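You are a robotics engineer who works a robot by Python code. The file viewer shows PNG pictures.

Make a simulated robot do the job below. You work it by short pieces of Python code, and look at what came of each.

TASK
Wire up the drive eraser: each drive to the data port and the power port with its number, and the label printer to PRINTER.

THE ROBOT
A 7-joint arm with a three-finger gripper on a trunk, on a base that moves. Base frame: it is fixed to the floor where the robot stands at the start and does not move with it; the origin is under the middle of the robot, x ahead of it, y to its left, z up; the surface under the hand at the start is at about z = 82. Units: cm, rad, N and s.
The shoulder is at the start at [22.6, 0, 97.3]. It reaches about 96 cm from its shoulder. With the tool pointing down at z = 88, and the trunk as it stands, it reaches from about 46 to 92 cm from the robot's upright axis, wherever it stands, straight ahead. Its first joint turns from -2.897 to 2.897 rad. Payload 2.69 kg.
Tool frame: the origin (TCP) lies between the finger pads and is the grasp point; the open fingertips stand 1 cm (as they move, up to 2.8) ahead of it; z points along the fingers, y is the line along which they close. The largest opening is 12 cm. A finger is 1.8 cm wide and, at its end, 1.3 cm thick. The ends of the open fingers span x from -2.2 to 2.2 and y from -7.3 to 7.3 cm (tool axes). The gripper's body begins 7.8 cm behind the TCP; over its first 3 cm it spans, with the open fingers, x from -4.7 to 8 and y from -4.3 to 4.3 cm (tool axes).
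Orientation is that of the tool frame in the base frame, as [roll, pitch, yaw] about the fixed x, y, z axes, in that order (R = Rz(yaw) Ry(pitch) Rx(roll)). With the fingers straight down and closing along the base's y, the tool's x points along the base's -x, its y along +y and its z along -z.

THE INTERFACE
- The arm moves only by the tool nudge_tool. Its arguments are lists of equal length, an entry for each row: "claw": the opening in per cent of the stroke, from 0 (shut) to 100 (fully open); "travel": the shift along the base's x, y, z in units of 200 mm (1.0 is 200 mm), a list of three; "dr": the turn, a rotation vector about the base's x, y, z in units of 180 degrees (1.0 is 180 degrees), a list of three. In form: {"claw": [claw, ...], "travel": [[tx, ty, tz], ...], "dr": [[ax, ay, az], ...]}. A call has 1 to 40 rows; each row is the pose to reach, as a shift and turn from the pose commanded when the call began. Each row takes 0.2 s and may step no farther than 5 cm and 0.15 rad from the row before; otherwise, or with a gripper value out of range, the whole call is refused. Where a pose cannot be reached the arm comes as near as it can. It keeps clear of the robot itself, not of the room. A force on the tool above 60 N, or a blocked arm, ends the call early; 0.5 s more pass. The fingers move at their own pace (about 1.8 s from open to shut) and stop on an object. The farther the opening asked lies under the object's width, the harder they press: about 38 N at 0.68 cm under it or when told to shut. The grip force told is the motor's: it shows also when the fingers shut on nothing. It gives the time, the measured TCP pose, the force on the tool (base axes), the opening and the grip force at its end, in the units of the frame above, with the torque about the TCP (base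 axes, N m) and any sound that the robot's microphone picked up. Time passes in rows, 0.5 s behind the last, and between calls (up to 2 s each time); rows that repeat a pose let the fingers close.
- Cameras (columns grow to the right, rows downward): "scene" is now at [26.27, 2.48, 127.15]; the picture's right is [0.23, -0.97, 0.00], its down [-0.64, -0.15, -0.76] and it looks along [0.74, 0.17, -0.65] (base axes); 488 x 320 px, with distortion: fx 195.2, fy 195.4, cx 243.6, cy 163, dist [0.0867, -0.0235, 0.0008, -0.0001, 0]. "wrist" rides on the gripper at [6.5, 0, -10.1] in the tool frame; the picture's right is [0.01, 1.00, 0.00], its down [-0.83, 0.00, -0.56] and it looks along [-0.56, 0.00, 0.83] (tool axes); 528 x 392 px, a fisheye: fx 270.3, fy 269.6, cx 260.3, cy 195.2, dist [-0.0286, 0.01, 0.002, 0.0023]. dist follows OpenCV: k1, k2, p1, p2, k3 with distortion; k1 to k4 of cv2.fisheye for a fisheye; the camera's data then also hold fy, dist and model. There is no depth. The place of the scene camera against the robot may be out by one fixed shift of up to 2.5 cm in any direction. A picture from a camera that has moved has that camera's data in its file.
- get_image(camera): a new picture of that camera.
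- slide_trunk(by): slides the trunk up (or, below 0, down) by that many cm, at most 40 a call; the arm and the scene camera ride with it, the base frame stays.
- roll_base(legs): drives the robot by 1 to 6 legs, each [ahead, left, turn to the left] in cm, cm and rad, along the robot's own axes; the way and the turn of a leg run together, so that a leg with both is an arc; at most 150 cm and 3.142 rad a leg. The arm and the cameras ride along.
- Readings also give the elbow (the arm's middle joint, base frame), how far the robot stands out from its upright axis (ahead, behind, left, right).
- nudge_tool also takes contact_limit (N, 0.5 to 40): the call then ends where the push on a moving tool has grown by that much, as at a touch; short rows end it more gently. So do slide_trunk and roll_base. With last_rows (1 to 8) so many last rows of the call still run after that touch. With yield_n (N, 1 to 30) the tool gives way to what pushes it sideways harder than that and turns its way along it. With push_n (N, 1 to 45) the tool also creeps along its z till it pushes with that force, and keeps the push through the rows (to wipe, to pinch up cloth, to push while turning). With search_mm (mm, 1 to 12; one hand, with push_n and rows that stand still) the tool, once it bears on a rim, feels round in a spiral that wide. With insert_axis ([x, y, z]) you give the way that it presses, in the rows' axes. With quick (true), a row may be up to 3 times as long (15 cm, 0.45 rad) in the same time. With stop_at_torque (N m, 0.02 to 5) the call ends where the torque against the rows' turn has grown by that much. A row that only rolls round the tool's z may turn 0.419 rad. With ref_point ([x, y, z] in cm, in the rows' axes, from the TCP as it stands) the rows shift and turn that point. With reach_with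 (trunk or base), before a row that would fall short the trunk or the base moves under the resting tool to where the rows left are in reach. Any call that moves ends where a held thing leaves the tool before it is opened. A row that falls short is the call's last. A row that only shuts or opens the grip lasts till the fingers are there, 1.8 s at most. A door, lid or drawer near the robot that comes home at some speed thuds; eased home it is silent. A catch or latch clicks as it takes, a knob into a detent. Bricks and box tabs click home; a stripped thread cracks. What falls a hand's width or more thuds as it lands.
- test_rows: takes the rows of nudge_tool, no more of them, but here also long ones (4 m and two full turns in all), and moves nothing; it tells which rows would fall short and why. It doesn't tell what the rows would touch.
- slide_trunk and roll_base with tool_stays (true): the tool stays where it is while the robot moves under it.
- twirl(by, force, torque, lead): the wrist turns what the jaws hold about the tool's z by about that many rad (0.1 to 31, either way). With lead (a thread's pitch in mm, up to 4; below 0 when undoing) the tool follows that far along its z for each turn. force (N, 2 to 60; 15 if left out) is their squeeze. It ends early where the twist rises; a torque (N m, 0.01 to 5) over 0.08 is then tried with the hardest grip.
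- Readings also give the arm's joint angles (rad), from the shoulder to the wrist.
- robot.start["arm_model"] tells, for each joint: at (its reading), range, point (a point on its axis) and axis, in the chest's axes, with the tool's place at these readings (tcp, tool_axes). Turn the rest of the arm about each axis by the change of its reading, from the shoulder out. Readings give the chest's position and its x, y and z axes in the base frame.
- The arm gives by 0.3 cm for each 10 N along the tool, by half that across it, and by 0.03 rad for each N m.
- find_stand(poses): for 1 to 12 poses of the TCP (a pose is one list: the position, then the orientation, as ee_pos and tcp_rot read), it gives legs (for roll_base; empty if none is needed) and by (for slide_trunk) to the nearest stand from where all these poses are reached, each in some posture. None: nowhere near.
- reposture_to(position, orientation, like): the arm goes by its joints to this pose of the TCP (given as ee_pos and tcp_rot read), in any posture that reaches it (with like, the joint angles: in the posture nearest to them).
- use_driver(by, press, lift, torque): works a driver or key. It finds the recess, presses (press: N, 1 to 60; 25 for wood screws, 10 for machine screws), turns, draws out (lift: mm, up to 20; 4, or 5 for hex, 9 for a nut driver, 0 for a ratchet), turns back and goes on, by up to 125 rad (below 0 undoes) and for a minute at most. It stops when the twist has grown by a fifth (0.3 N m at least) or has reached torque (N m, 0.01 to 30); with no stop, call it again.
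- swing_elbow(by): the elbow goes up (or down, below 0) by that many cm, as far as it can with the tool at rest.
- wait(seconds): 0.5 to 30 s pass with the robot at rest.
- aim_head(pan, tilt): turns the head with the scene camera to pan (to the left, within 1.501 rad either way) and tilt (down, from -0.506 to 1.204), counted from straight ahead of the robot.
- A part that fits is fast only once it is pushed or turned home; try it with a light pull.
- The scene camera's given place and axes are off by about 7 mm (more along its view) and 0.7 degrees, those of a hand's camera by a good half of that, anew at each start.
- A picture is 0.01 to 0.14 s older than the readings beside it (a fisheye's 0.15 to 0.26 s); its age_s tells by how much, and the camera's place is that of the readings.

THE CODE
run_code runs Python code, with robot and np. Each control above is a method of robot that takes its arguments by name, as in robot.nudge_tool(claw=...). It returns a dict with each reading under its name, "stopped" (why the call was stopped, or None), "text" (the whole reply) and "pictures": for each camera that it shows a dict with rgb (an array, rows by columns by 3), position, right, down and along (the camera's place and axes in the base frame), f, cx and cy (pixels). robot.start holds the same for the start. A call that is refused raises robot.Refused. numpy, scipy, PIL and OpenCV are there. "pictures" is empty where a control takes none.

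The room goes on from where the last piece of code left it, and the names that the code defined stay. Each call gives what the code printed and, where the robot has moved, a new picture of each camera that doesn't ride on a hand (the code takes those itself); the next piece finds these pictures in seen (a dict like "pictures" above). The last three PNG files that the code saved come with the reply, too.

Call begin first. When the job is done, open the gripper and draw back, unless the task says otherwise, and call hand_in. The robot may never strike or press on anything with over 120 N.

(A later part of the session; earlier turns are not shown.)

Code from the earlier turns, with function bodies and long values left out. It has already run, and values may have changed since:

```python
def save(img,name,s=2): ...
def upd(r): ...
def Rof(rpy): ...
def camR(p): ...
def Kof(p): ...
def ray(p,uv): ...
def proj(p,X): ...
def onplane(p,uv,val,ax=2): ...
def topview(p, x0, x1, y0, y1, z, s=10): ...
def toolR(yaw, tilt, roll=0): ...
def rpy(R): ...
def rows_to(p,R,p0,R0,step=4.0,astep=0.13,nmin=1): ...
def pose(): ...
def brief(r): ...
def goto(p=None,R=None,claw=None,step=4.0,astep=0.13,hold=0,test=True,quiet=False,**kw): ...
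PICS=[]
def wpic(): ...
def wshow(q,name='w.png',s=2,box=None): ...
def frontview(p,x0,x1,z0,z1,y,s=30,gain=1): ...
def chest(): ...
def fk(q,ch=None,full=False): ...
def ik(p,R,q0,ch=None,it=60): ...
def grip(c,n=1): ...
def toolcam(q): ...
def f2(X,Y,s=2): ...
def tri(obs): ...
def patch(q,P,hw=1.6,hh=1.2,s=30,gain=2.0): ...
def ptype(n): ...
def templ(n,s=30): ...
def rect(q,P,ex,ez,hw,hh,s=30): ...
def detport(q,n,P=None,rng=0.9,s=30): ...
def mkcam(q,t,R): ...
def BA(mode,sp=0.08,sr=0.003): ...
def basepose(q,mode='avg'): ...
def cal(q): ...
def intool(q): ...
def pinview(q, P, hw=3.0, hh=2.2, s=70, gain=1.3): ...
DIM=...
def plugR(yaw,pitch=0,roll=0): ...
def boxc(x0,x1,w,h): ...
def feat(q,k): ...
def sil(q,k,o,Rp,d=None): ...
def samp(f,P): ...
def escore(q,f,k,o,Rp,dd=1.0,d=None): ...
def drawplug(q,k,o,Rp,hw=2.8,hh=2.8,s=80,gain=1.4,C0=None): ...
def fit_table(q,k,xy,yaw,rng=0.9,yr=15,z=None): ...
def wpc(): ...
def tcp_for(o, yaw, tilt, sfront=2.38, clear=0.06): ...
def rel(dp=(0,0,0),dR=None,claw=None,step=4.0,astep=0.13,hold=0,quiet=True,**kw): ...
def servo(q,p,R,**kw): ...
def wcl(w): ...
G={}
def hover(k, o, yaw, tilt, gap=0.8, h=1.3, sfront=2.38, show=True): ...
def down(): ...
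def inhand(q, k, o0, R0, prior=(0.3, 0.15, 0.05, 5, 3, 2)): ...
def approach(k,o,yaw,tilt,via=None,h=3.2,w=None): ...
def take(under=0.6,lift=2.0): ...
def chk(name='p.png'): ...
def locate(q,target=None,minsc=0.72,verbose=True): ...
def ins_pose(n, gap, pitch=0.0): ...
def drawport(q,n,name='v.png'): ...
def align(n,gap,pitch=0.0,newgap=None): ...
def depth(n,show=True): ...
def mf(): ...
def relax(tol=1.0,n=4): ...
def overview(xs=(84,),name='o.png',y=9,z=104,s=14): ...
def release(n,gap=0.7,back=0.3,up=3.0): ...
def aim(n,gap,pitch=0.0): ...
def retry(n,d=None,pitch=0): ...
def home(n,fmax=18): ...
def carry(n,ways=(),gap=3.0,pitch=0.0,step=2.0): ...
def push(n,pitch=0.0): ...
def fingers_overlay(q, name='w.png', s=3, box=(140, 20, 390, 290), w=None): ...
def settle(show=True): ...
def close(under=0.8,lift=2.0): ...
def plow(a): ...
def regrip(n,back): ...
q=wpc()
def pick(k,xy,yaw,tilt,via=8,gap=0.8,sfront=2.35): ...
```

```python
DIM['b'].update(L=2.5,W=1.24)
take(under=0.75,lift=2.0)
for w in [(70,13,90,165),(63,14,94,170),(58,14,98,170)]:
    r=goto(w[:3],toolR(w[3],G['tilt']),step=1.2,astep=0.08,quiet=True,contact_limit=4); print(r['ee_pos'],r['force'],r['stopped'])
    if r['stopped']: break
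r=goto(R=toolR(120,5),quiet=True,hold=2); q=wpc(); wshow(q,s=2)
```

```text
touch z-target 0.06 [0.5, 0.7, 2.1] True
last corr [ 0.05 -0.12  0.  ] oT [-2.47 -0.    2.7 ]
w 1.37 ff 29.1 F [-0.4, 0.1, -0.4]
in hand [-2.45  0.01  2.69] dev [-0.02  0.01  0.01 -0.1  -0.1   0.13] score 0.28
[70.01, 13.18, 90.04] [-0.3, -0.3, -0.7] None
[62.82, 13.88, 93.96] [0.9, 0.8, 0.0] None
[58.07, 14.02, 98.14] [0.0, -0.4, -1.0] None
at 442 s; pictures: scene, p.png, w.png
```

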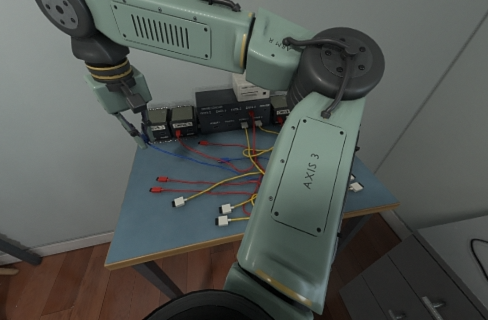

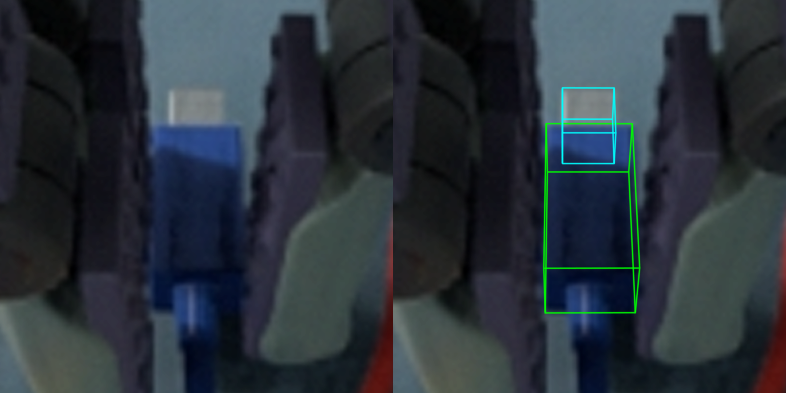

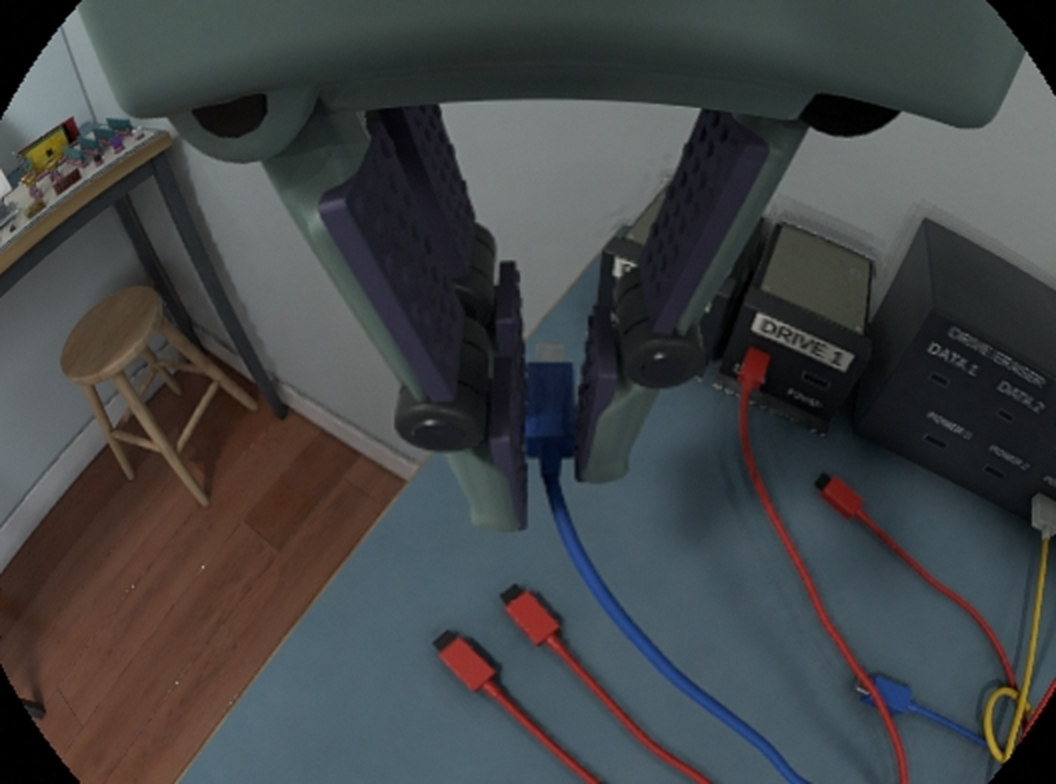

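```python
carry('PR',ways=[(70,12,106,105),(84,12,107,90),(93.7,16,102,90),(93.7,22,95,90)])
wshow(PICS[-1],s=1.5)
```

```text
way [70.1, 11.84, 106.31] F [-0.4, -0.6, 0.3] w 1.37
way [83.94, 12.09, 107.17] F [0.0, 0.2, 0.4] w 1.37
way [93.71, 16.08, 101.79] F [-0.1, 0.2, -0.9] w 1.37
way [93.72, 21.9, 94.95] F [-0.1, -0.1, -0.2] w 1.37
F [0.6, 0.4, 0.9] w 1.37 q [1.038, 1.758, -1.388, 1.267, 1.679, -1.714, 0.251]
ports [('D2', 0.87), ('D3', 0.9), ('PR', 0.73), ('LP', 0.88)] shift [-0.13 -0.   -0.08] res px 0.28
in-hand dev [-0.04 -0.   -0.01 -0.79 -2.21 -0.52] 0.12 | corr [-0.07  0.05  0.16] rot [-0.04  0.1   0.25]
aim [-0.13  0.01 -0.02]
aim [ 0.    0.06 -0.03]
at 453 s; pictures: scene, v.png, w.png
```

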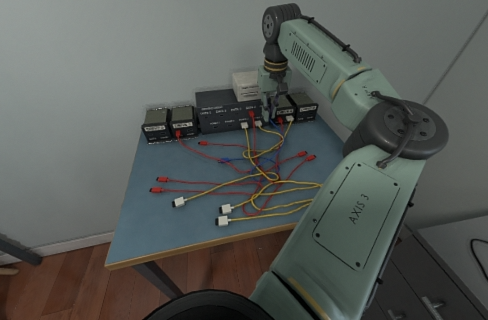

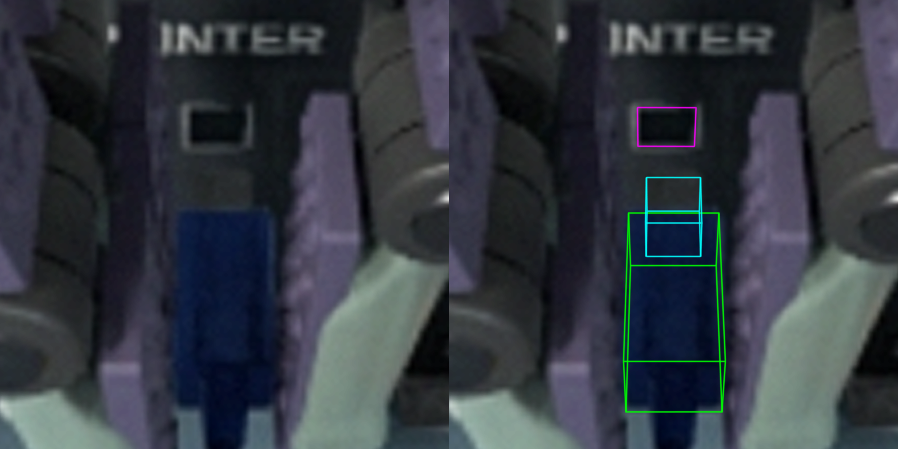

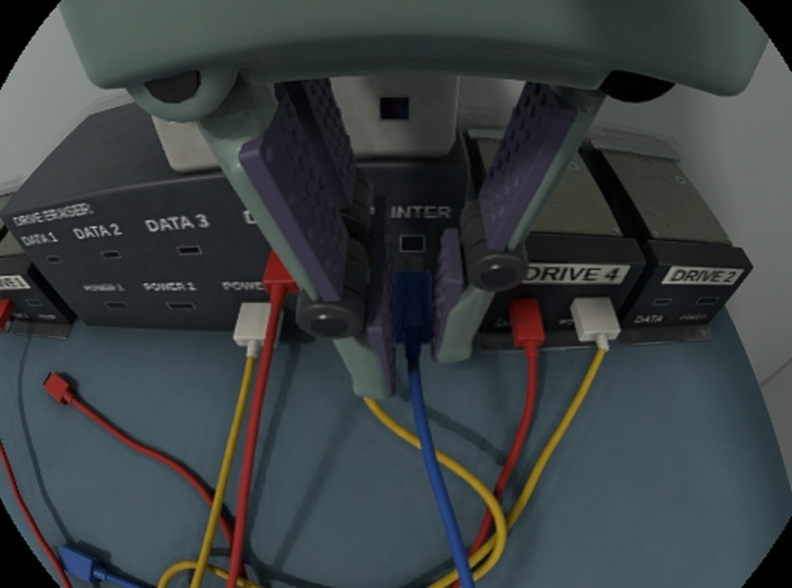

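```python
inhand.__defaults__=((0.3,0.15,0.03,3,1.2,1.0),)
e=aim('PR',1.2); print(e)
rel(e*0.8,hold=1)
ok=push('PR'); print(ok)
if ok: print('released',release('PR',gap=0.8,back=0.7,up=2.5))
```

```text
[ 0.01  0.09 -0.1 ]
body front - port [-0.05 -1.21  0.05] in-hand dev [-0.08 -0.   -0.01 -0.98 -0.32 -0.2 ]
stage1 [0.4, -1.2, -0.5] True []
body front - port [ 0.01 -0.56 -0.03] in-hand dev [-0.03  0.   -0.01 -1.59 -0.46  0.02]
body front - port [ 0.01 -0.49 -0.02] in-hand dev [ 0.03 -0.01 -0.01 -1.22 -0.12  0.04]
stage2 [-0.2, -5.7, 1.6] [-0.07, 0.01, 0.01] True ['heard: snap']
body front - port [0.05 0.03 0.01] in-hand dev [ 0.04 -0.01 -0.01 -1.55 -0.09 -0.06]
True
pull [ 0.33  2.99 -0.23]
body front - port [0.04 0.02 0.  ] in-hand dev [ 0.02  0.   -0.   -1.64 -0.02 -0.08]
released True
at 473 s; pictures: scene, v.png, w.png
```

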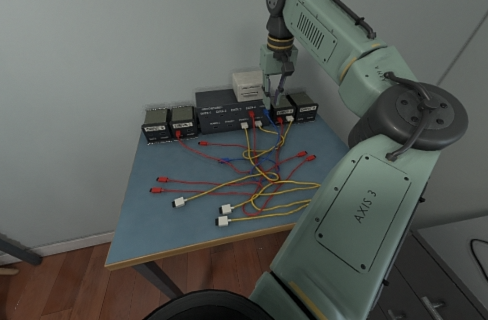

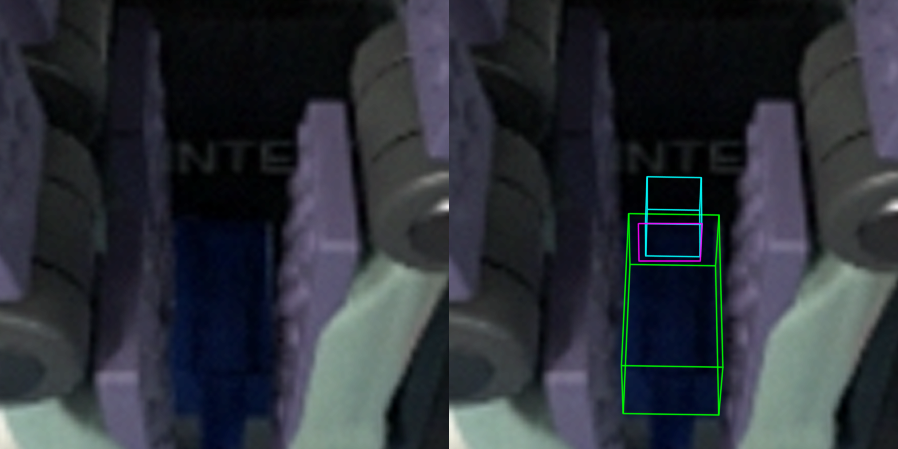

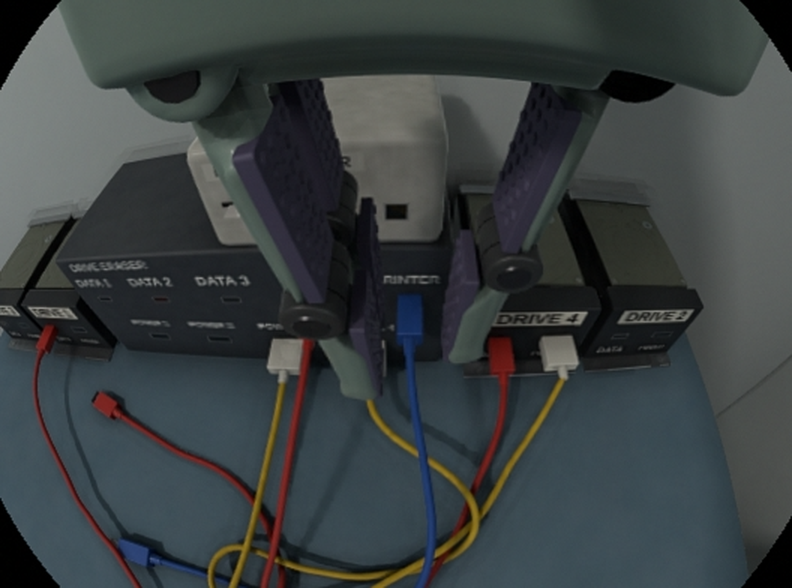

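```python
o,yaw=approach('b',[74.5,16.2,82.55],162,5,via=14,h=4.5)
G['p'],G['R']=tcp_for(o,yaw,5,2.45); fingers_overlay(cal(PICS[-1]),w=2.0)
```

```text
q [1.143, 1.735, -1.337, 1.899, 1.847, -1.655, -0.459] elbow [101.9, -12.73, 106.32]
fit [75.37 16.65 82.55] 179.1 0.29
at 478 s; pictures: scene, p0.png, w.png
```

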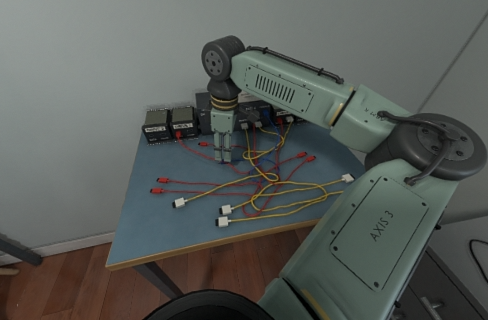

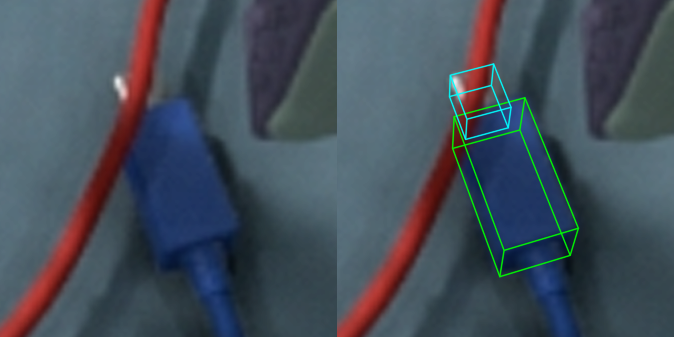

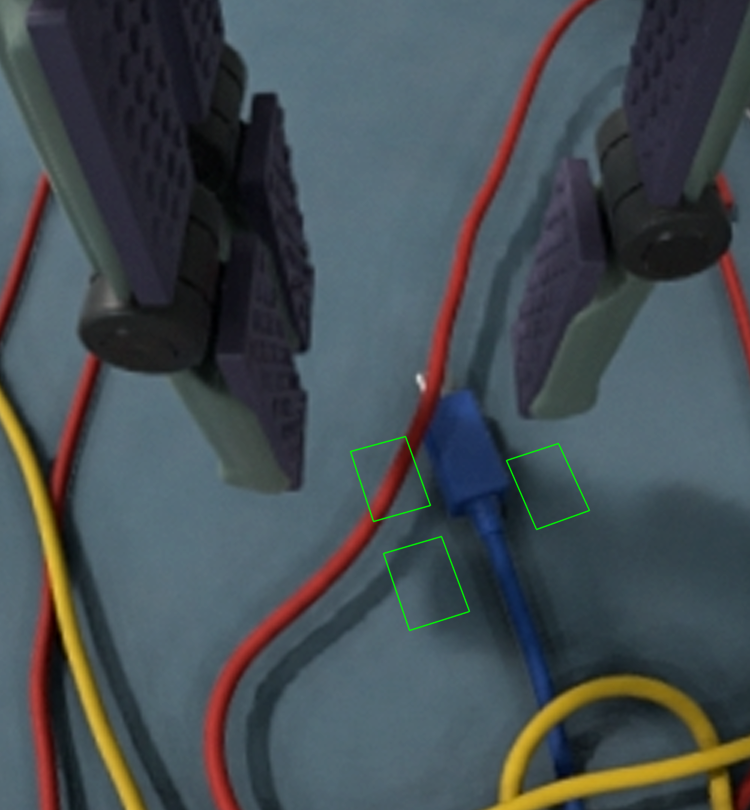

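```python
q=wpc(); p,R=tcp_for(o,yaw,5,2.45); f=plugR(yaw)[:,0]
servo(q,p+[0,0,2.6],R,claw=wcl(2.1),hold=3)
q=wpc(); o,yaw,sc=fit_table(q,'b',o,yaw,rng=0.3,yr=7.5); print(o,yaw,sc); p,R=tcp_for(o,yaw,5,2.45); f=plugR(yaw)[:,0]
save(drawplug(q,'b',o,plugR(yaw)),'p0.png',1)
servo(q,p+[0,0,2.6]-2.3*f,R,hold=2)
G.update(k='b',o=o,yaw=yaw,tilt=5,p=p,R=R,h=2.6,sfront=2.45)
if down():
    r=rel(f*2.3,step=0.2,hold=2,contact_limit=5); print(r['force'],r['stopped']); settle()
```

```text
[75.31 16.71 82.55] 177.32867419213528 0.3285927346272144
touch z-target -0.18 [-0.2, -0.5, 0.1] True
[0.5, 0.7, -1.0] None
dz 0.0 fit [75.29 16.61 82.55] 179.9 was [75.31 16.71 82.55] 177.3 corr [0.05 0.04 0.  ]
at 488 s; pictures: scene, p0.png, p.png, w.png
```

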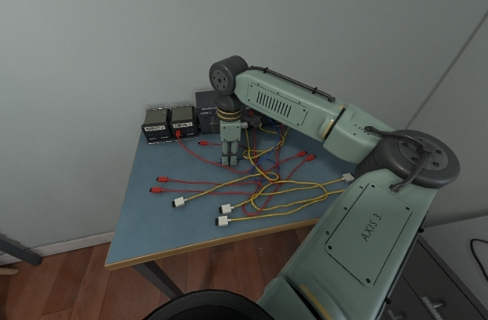

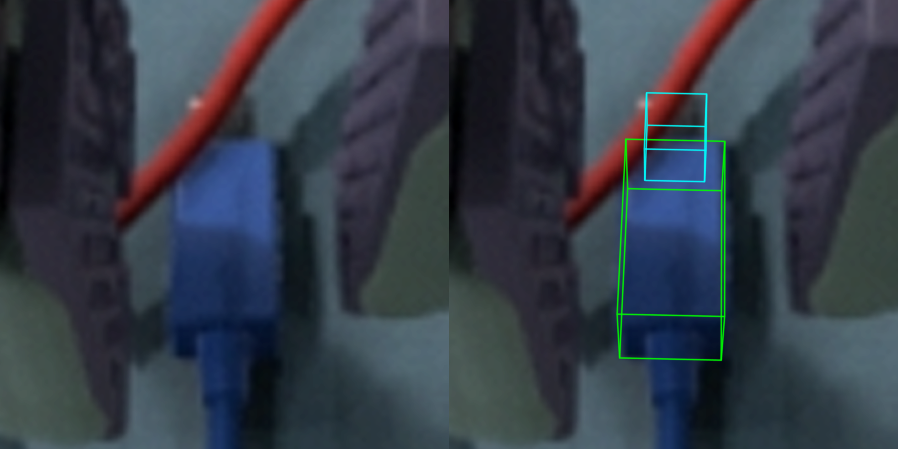

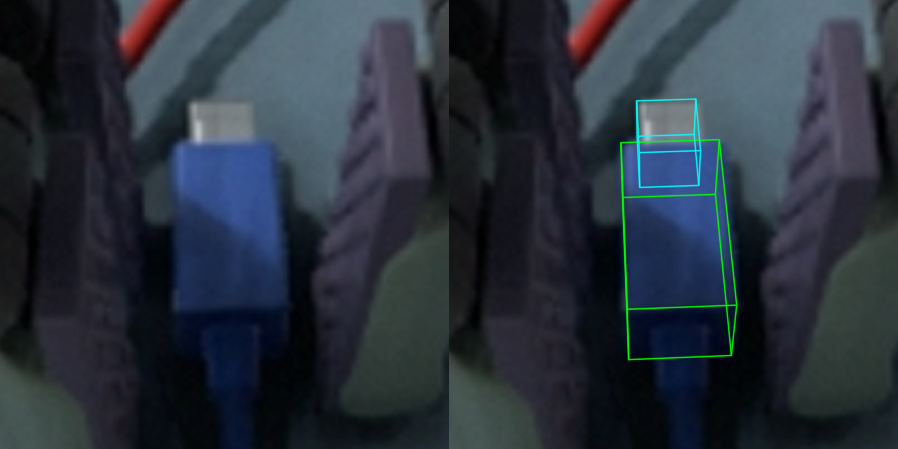

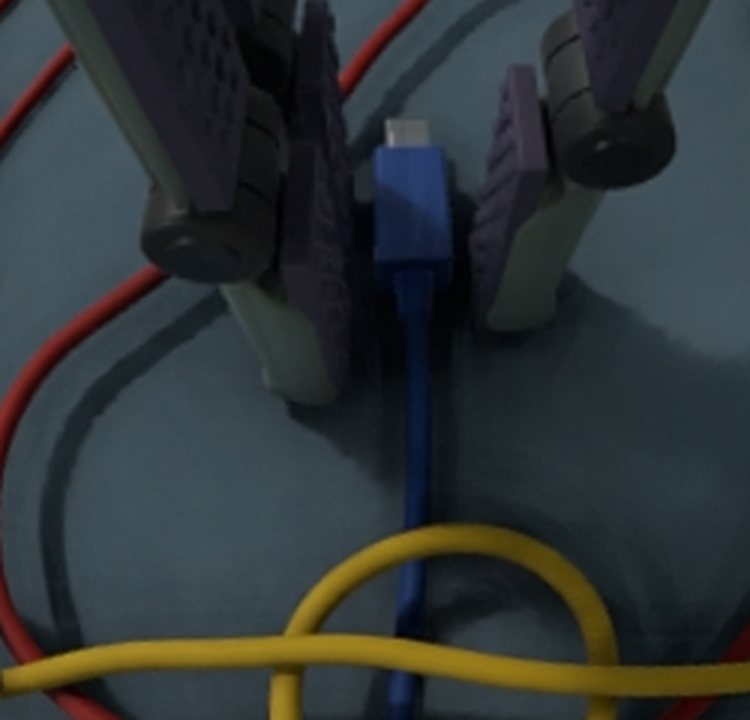

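```python
DIM['b'].update(W=1.3)
close(under=0.8,lift=4)
for w in [(74,16,96,175),(66,15,103,160)]:
    r=goto(w[:3],toolR(w[3],G['tilt']),step=1.2,astep=0.08,quiet=True,contact_limit=4); print(r['ee_pos'],r['force'],r['stopped'])
    if r['stopped']: break
r=goto(R=toolR(90,5),quiet=True,hold=2); q=wpc(); wshow(q,s=2)
```

```text
oT [-2.44  0.08  2.68]
w 1.31 ff 29.9 F [0.5, -0.5, 0.2]
in hand [-2.45  0.04  2.7 ] dev [ 0.01  0.03 -0.01  0.22 -0.33  0.12] score 0.23
[74.01, 15.82, 95.87] [0.7, -0.5, 0.0] None
[65.97, 15.28, 103.14] [0.8, 0.3, -0.9] None
at 502 s; pictures: scene, p.png, w.png
```

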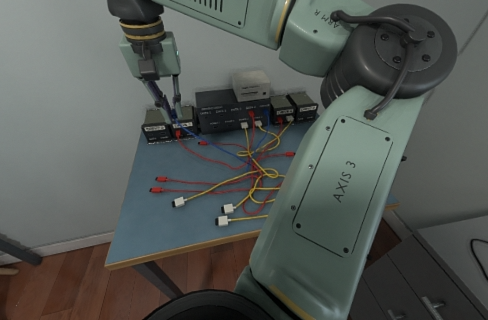

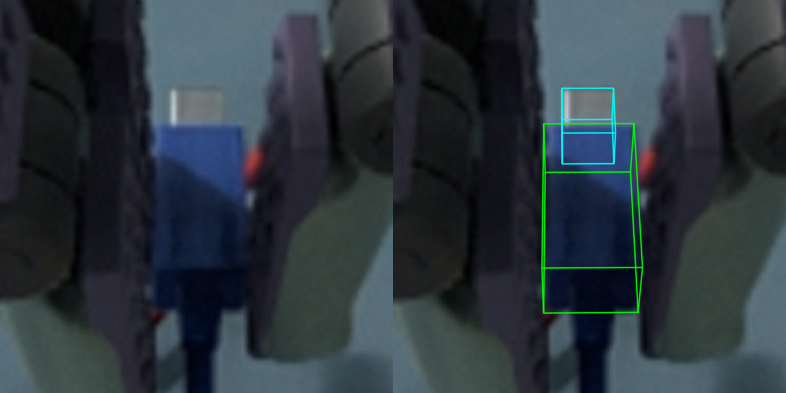

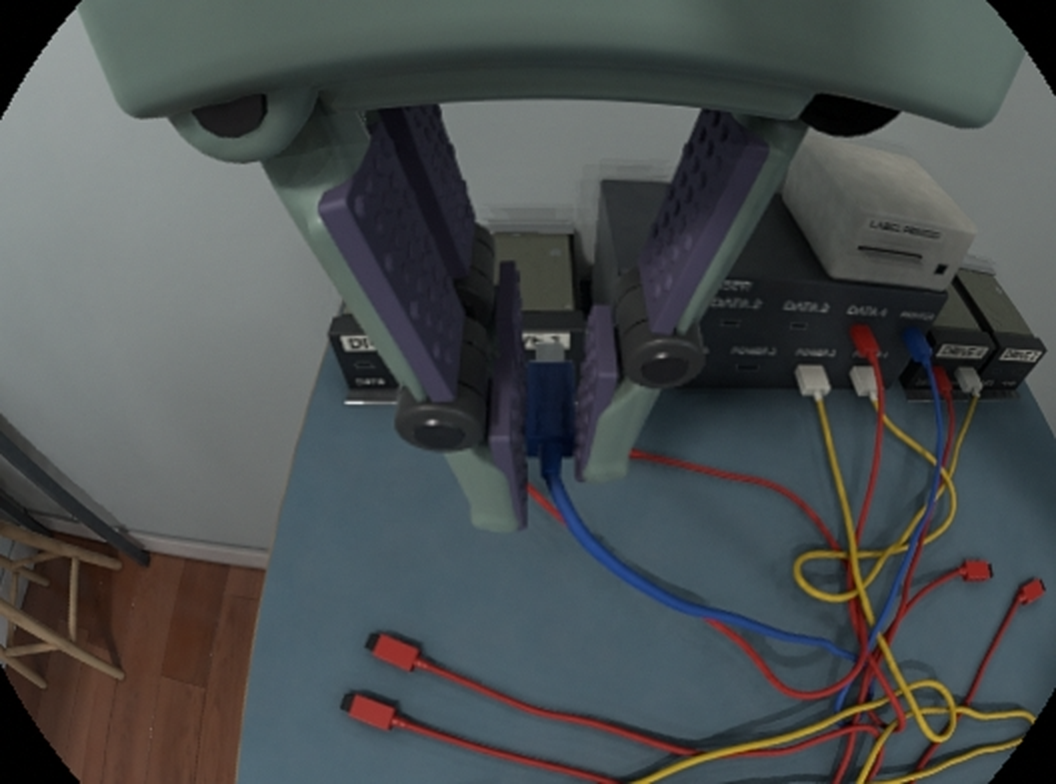

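```python
carry('LP',ways=[(80,14,106,90),(93,17,103,90),(93.1,23,99,90)])
wshow(PICS[-1],s=1.5)
```

```text
way [80.22, 13.97, 106.28] F [-0.6, -0.5, -0.4] w 1.31
way [92.83, 17.07, 102.59] F [0.0, 0.6, 0.1] w 1.31
way [93.14, 23.12, 98.99] F [0.8, 0.2, 0.3] w 1.31
F [0.2, 0.1, -0.3] w 1.31 q [0.997, 1.834, -1.316, 1.18, 1.71, -1.812, 0.243]
ports [('LP', 0.86)] shift [-0.22  0.07  0.07] res px 0.03
in-hand dev [-0.08  0.   -0.01 -1.14  0.48 -0.01] 0.13 | corr [-0.02  0.35 -0.26] rot [-0.19 -0.25  1.09]
aim [-0.03 -0.01  0.06]
aim [-0.02  0.    0.08]
aim [-0.02  0.01  0.07]
at 513 s; pictures: scene, v.png, w.png
```

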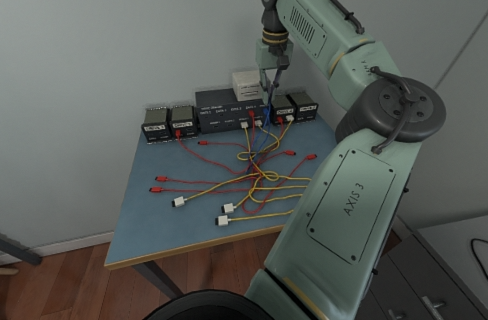

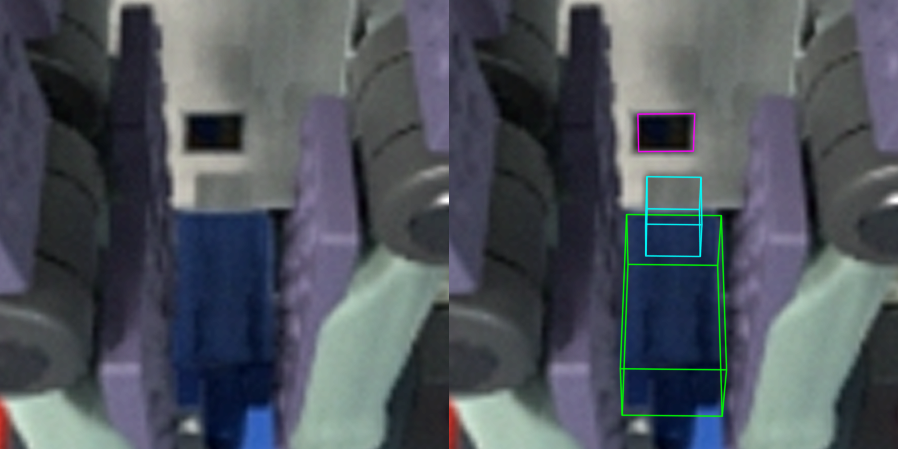

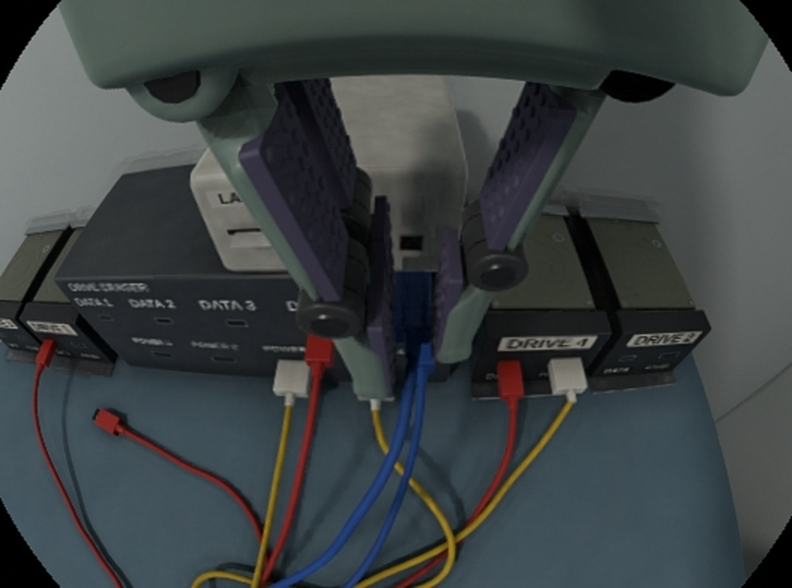

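```python
_inhand=inhand
def inhand(q,k,o0,R0,**kw):
    if G.get('freeze'): return o0,R0,np.zeros(6),0.0
    return _inhand(q,k,o0,R0,**kw)
G['freeze']=True
e=aim('LP',1.2); print(e)
rel(e+[0,0.7,0],hold=2,step=0.3); e=aim('LP',0.5); print(e)
rel([e[0]*0.8,0,e[2]*0.8],hold=1) if max(abs(e[0]),abs(e[2]))>0.05 else None
r=rel([0,1.1,0],step=0.07,contact_limit=7,quiet=False); depth('LP')
```

```text
[ 0.06 -0.15 -0.01]
[ 0.02 -0.01  0.13]
t 517.8 p [93.26 28.88 97.89] rpy [-3.14, 0.08, -1.56] F [-0.3, -0.6, -0.5] M [0.0, -0.03, -0.01] w 1.31 ff 29.6 stop: stopped in row 16: the force on the tool changed by as much as was asked; the commanded pose now lies on the row's line, as far along as the tool got
   >> ["joints allow a turn about the tool's z of: [2.793, -3.142]", "stopped in row 16: the force on the tool changed by as much as was asked; the commanded pose now lies on the row's line, as far along as the tool got"]
body front - port [ 0.01 -0.6   0.13] in-hand dev [0. 0. 0. 0. 0. 0.]
at 518 s; pictures: scene, v.png
```

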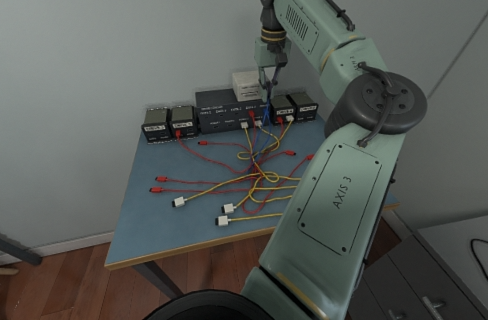

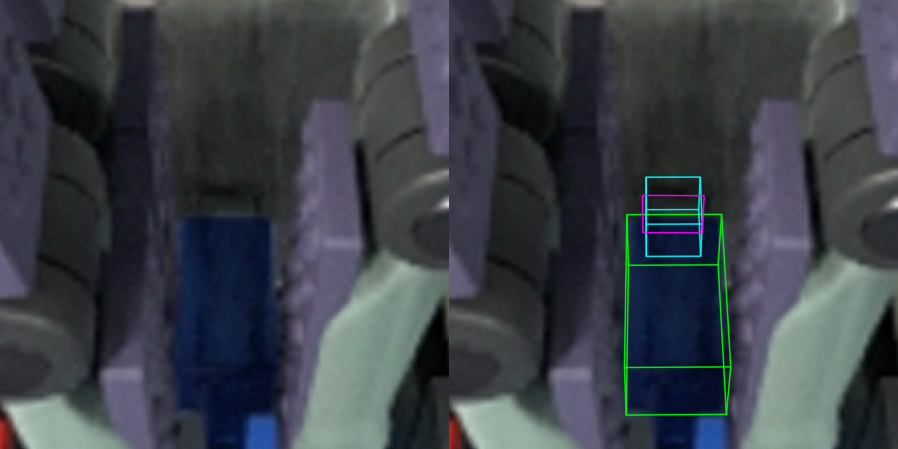

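```python
ok=home('LP',16); print(ok)
if G['snap']: print('released',release('LP',gap=0.55,back=0.5,up=3))
G['freeze']=False
```

```text
body front - port [ 0.01 -0.6   0.13] in-hand dev [0. 0. 0. 0. 0. 0.]
stage2 [-0.1, -3.8, 1.5] [-0.01, 0.02, 0.04] True ['heard: snap']
body front - port [-0.01 -0.04  0.11] in-hand dev [0. 0. 0. 0. 0. 0.]
True
pull [ 0.44  2.66 -0.57]
body front - port [-0.   -0.06  0.13] in-hand dev [0. 0. 0. 0. 0. 0.]
released True
at 532 s; pictures: scene, v.png, w.png
```

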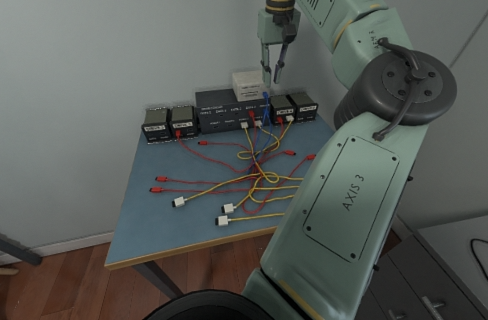

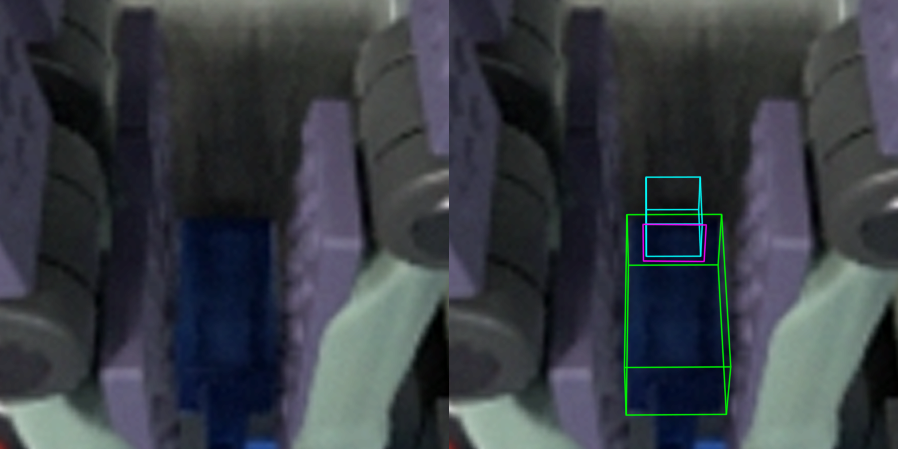

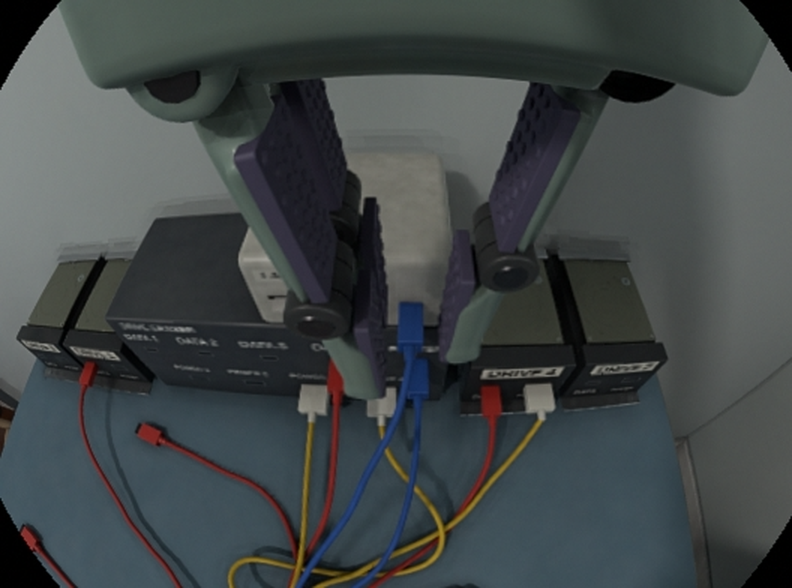

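```python
goto([93,20,108],quiet=True)
overview((98,72),y=5,z=105)
r=goto([88,4,97],toolR(90,0),hold=3,quiet=True); q=wpc(); wshow(q,s=2)
```

```text
at 539 s; pictures: scene, o.png, w.png
```

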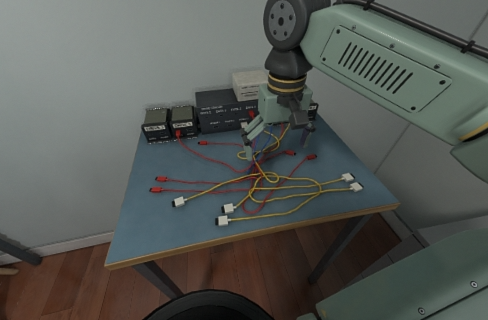

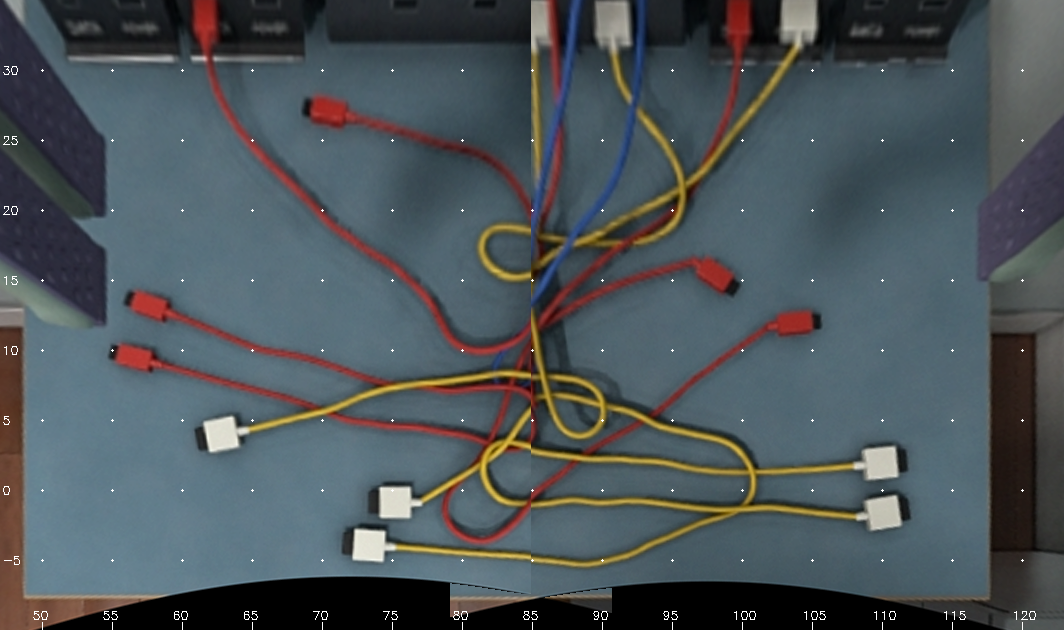

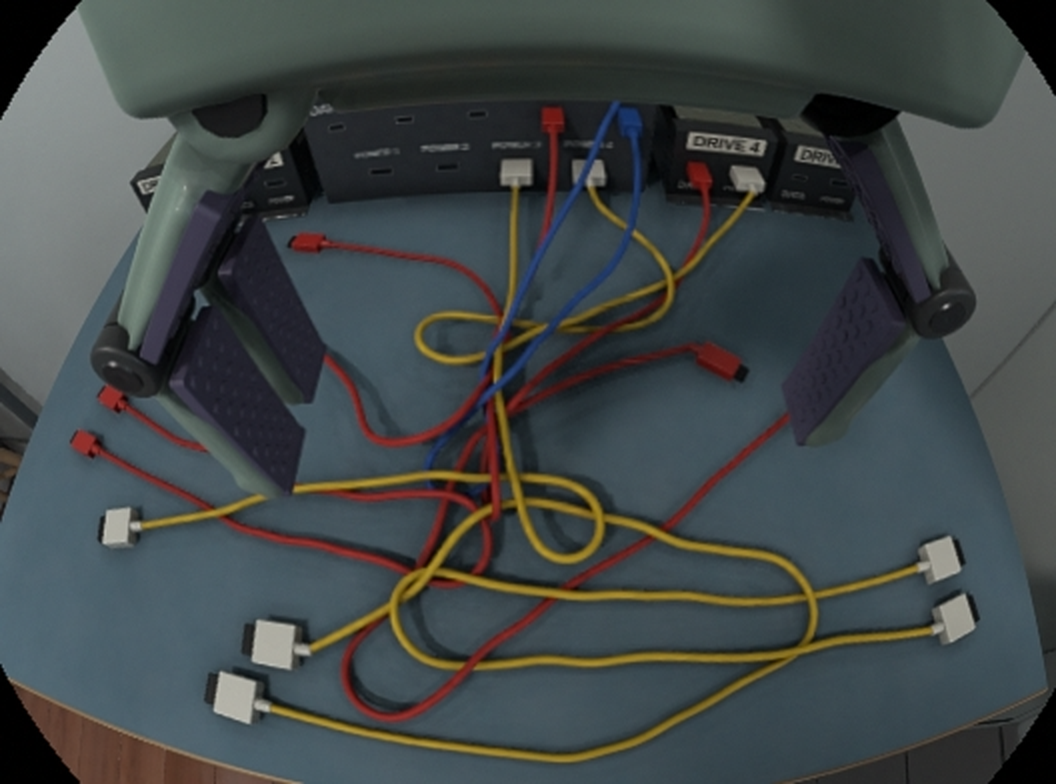

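```python
pick('w',(74.2,-0.8),180,4,via=10,gap=0.6,sfront=2.3)
```

```text
q [1.466, 1.707, -1.213, 2.388, 1.974, -1.655, -0.595] elbow [105.74, -23.59, 105.39]
fit [74.05 -0.79 82.42] 179.5 0.95
fit [74.17 -0.88 82.42] 179.8 0.76 corr [ 0.18 -0.04  0.06]
at 544 s; pictures: scene, p0.png, p.png, w.png
```

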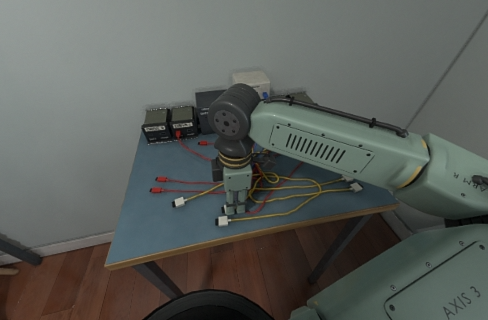

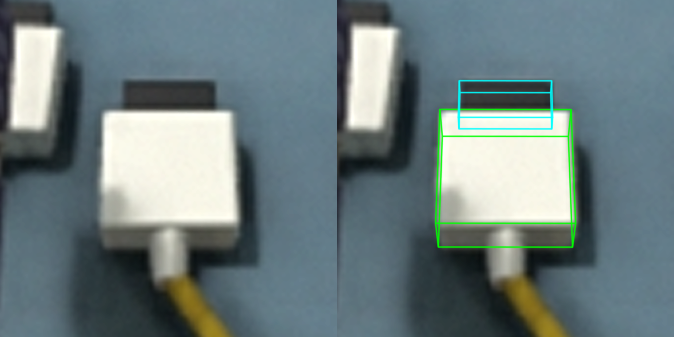

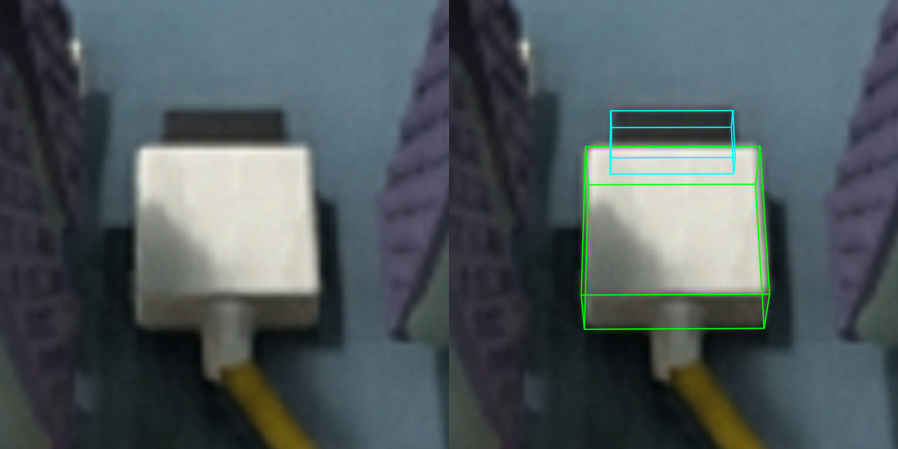

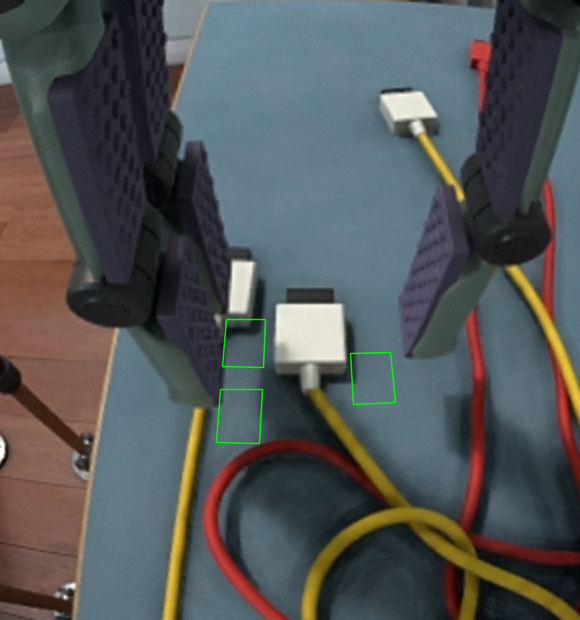

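```python
f=plugR(G['yaw'])[:,0]
rel(-0.55*f,hold=1); r=rel([0,0,-0.98],step=0.15,contact_limit=3); print(r['stopped'],r['ee_pos'][2]-G['p'][2])
r=rel(0.85*f,step=0.2,contact_limit=4); r=rel(-0.3*f,hold=1)
G['h']=0.4
if down(): settle()
```

```text
stopped in row 7: the force on the tool changed by as much as was asked; the commanded pose now lies on the row's line, as far along as the tool got 0.34330769804060424
touch z-target 0.14 [0.8, 0.4, -0.2] True
dz -0.08 fit [74.18 -0.87 82.42] 180.1 was [74.17 -0.88 82.42] 179.8 corr [-0.13  0.02  0.  ]
at 552 s; pictures: scene, p.png, w.png
```

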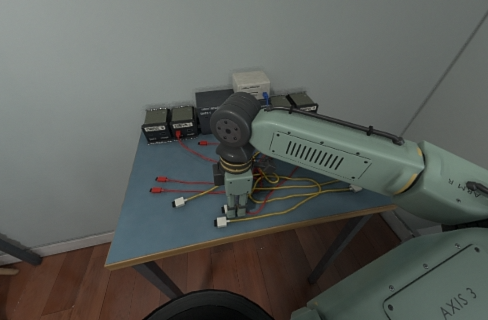

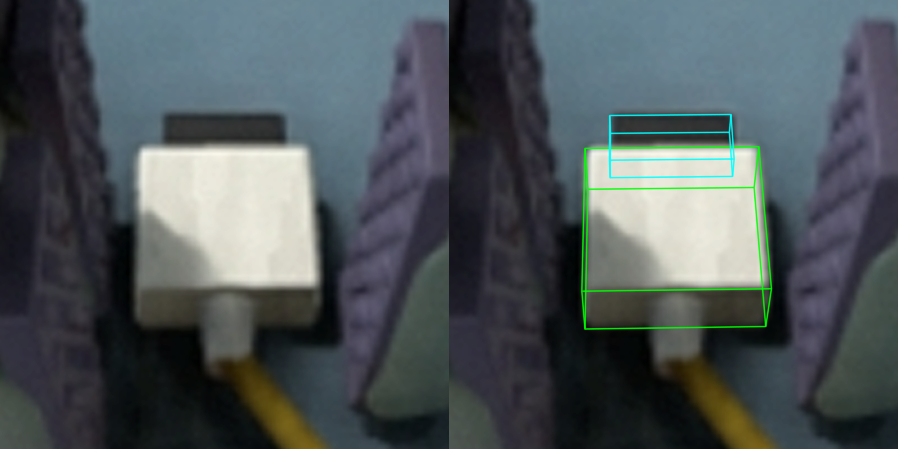

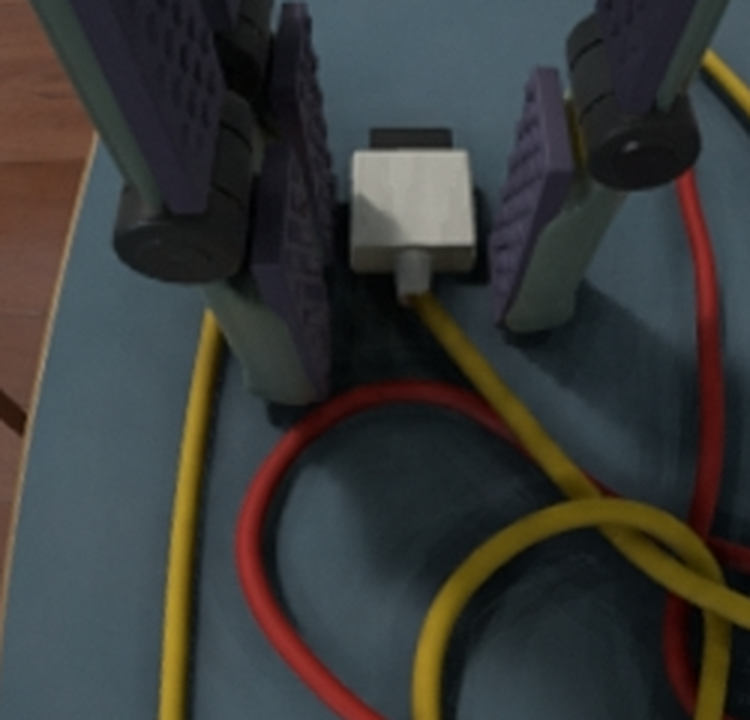

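```python
def lead(ways,lim=4):
    for w in ways:
        r=goto(w[:3],toolR(w[3],G['tilt']),step=1.2,astep=0.08,quiet=True,contact_limit=lim); print('way',r['ee_pos'],'F',r['force'],'w',r['gripper_width'],[l for l in r['text'].split('\n') if 'heard' in l])
        if r['stopped']: return False
    return True
close(under=0.8,lift=3)
if lead([(72,2,94,170),(68,10,98,140),(72,19,94,100),(75.5,24,90,90)]):
    carry('P1')
wshow(wpc(),s=1.5)
```

```text
oT [-2.33  0.03  2.72]
w 2.2 ff 37.2 F [0.6, 0.5, 0.1]
in hand [-2.37  0.02  2.71] dev [ 0.04  0.03 -0.   -0.33  0.31 -0.09] score 0.49
way [71.95, 2.26, 93.94] F [0.3, 0.3, 0.0] w 2.2 []
way [68.02, 9.8, 98.2] F [1.4, -0.3, 0.1] w 2.2 []
way [71.99, 19.08, 93.87] F [0.1, -0.5, 0.2] w 2.2 []
way [75.62, 24.12, 90.03] F [-0.3, 0.4, 0.1] w 2.2 []
F [-0.7, 0.1, 0.4] w 2.2 q [0.857, 1.84, -1.559, 1.504, 1.796, -1.541, 0.648]
ports [('d1P', 0.91), ('D2', 0.79), ('D3', 0.94), ('P1', 0.57)] shift [-0.09  0.11 -0.02] res px 0.11
in-hand dev [ 0.03  0.03 -0.   -0.37  0.25 -0.03] 0.47 | corr [-0.11  0.2  -0.03] rot [-0.15 -0.01  0.08]
aim [-0.04 -0.06  0.01]
at 575 s; pictures: scene, p.png, v.png, w.png
```

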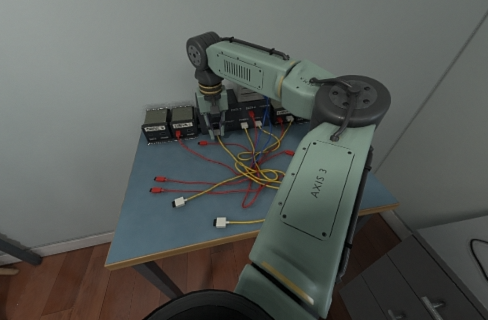

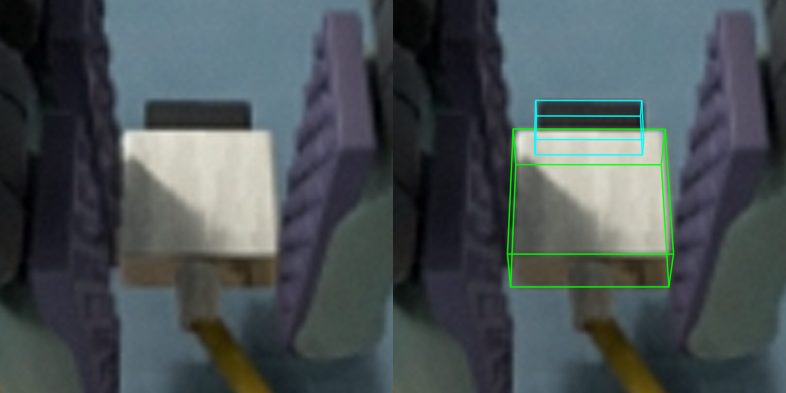

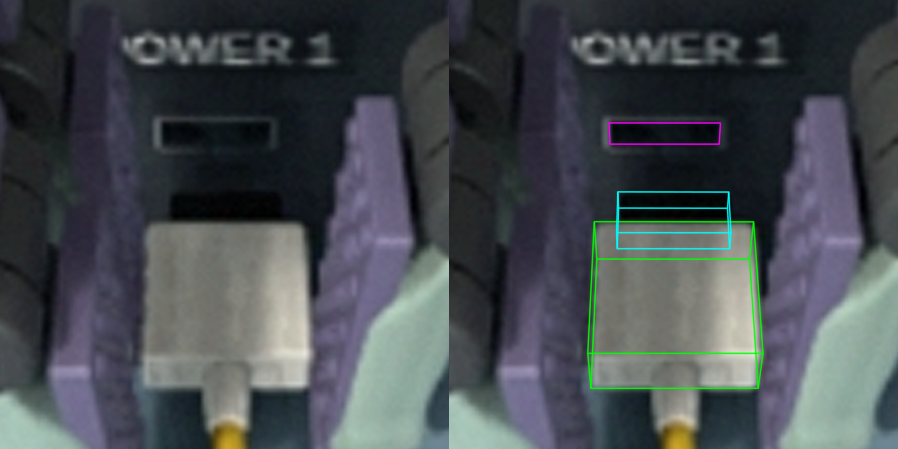

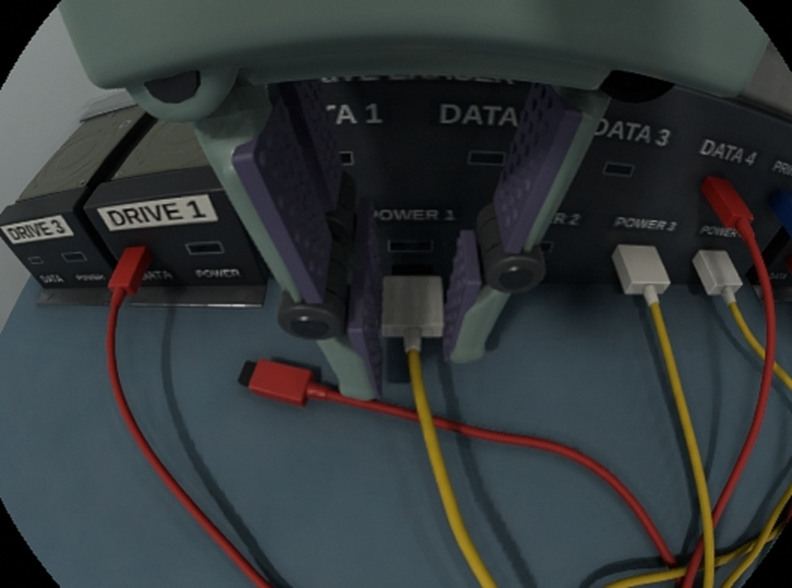

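```python
ok=push('P1'); print(ok)
if ok and release('P1',gap=0.7,back=0.7):
    goto([74,24,95],quiet=True)
    pick('r',(69.4,27.1),171,4,via=9,gap=0.7)
```

```text
body front - port [ 0.04 -0.98 -0.07] in-hand dev [ 0.03  0.03 -0.01 -0.34 -0.05 -0.03]
stage1 [0.1, 0.2, 0.0] True []
body front - port [-0.02 -0.49  0.05] in-hand dev [ 0.03  0.02 -0.01 -0.42  0.03 -0.1 ]
body front - port [-0.02 -0.49  0.06] in-hand dev [ 0.03  0.03 -0.   -0.39  0.03 -0.07]
stage2 [-0.4, -5.8, 1.3] [-0.06, 0.0, 0.01] True ['heard: snap']
body front - port [-0.03 -0.01  0.04] in-hand dev [ 0.03  0.03 -0.01 -0.38 -0.35 -0.05]
True
pull [ 0.64  3.18 -0.1 ]
body front - port [-0.02 -0.03  0.04] in-hand dev [ 0.03  0.02 -0.01 -0.87 -0.37 -0.25]
q [0.789, 1.721, -1.422, 1.468, 1.752, -1.681, -0.709] elbow [93.65, -2.71, 105.17]
fit [69.3  27.13 82.4 ] 168.8 0.59
fit [69.3  27.14 82.4 ] 168.7 0.47 corr [0.12 0.01 0.14]
at 600 s; pictures: scene, p0.png, p.png, w.png
```

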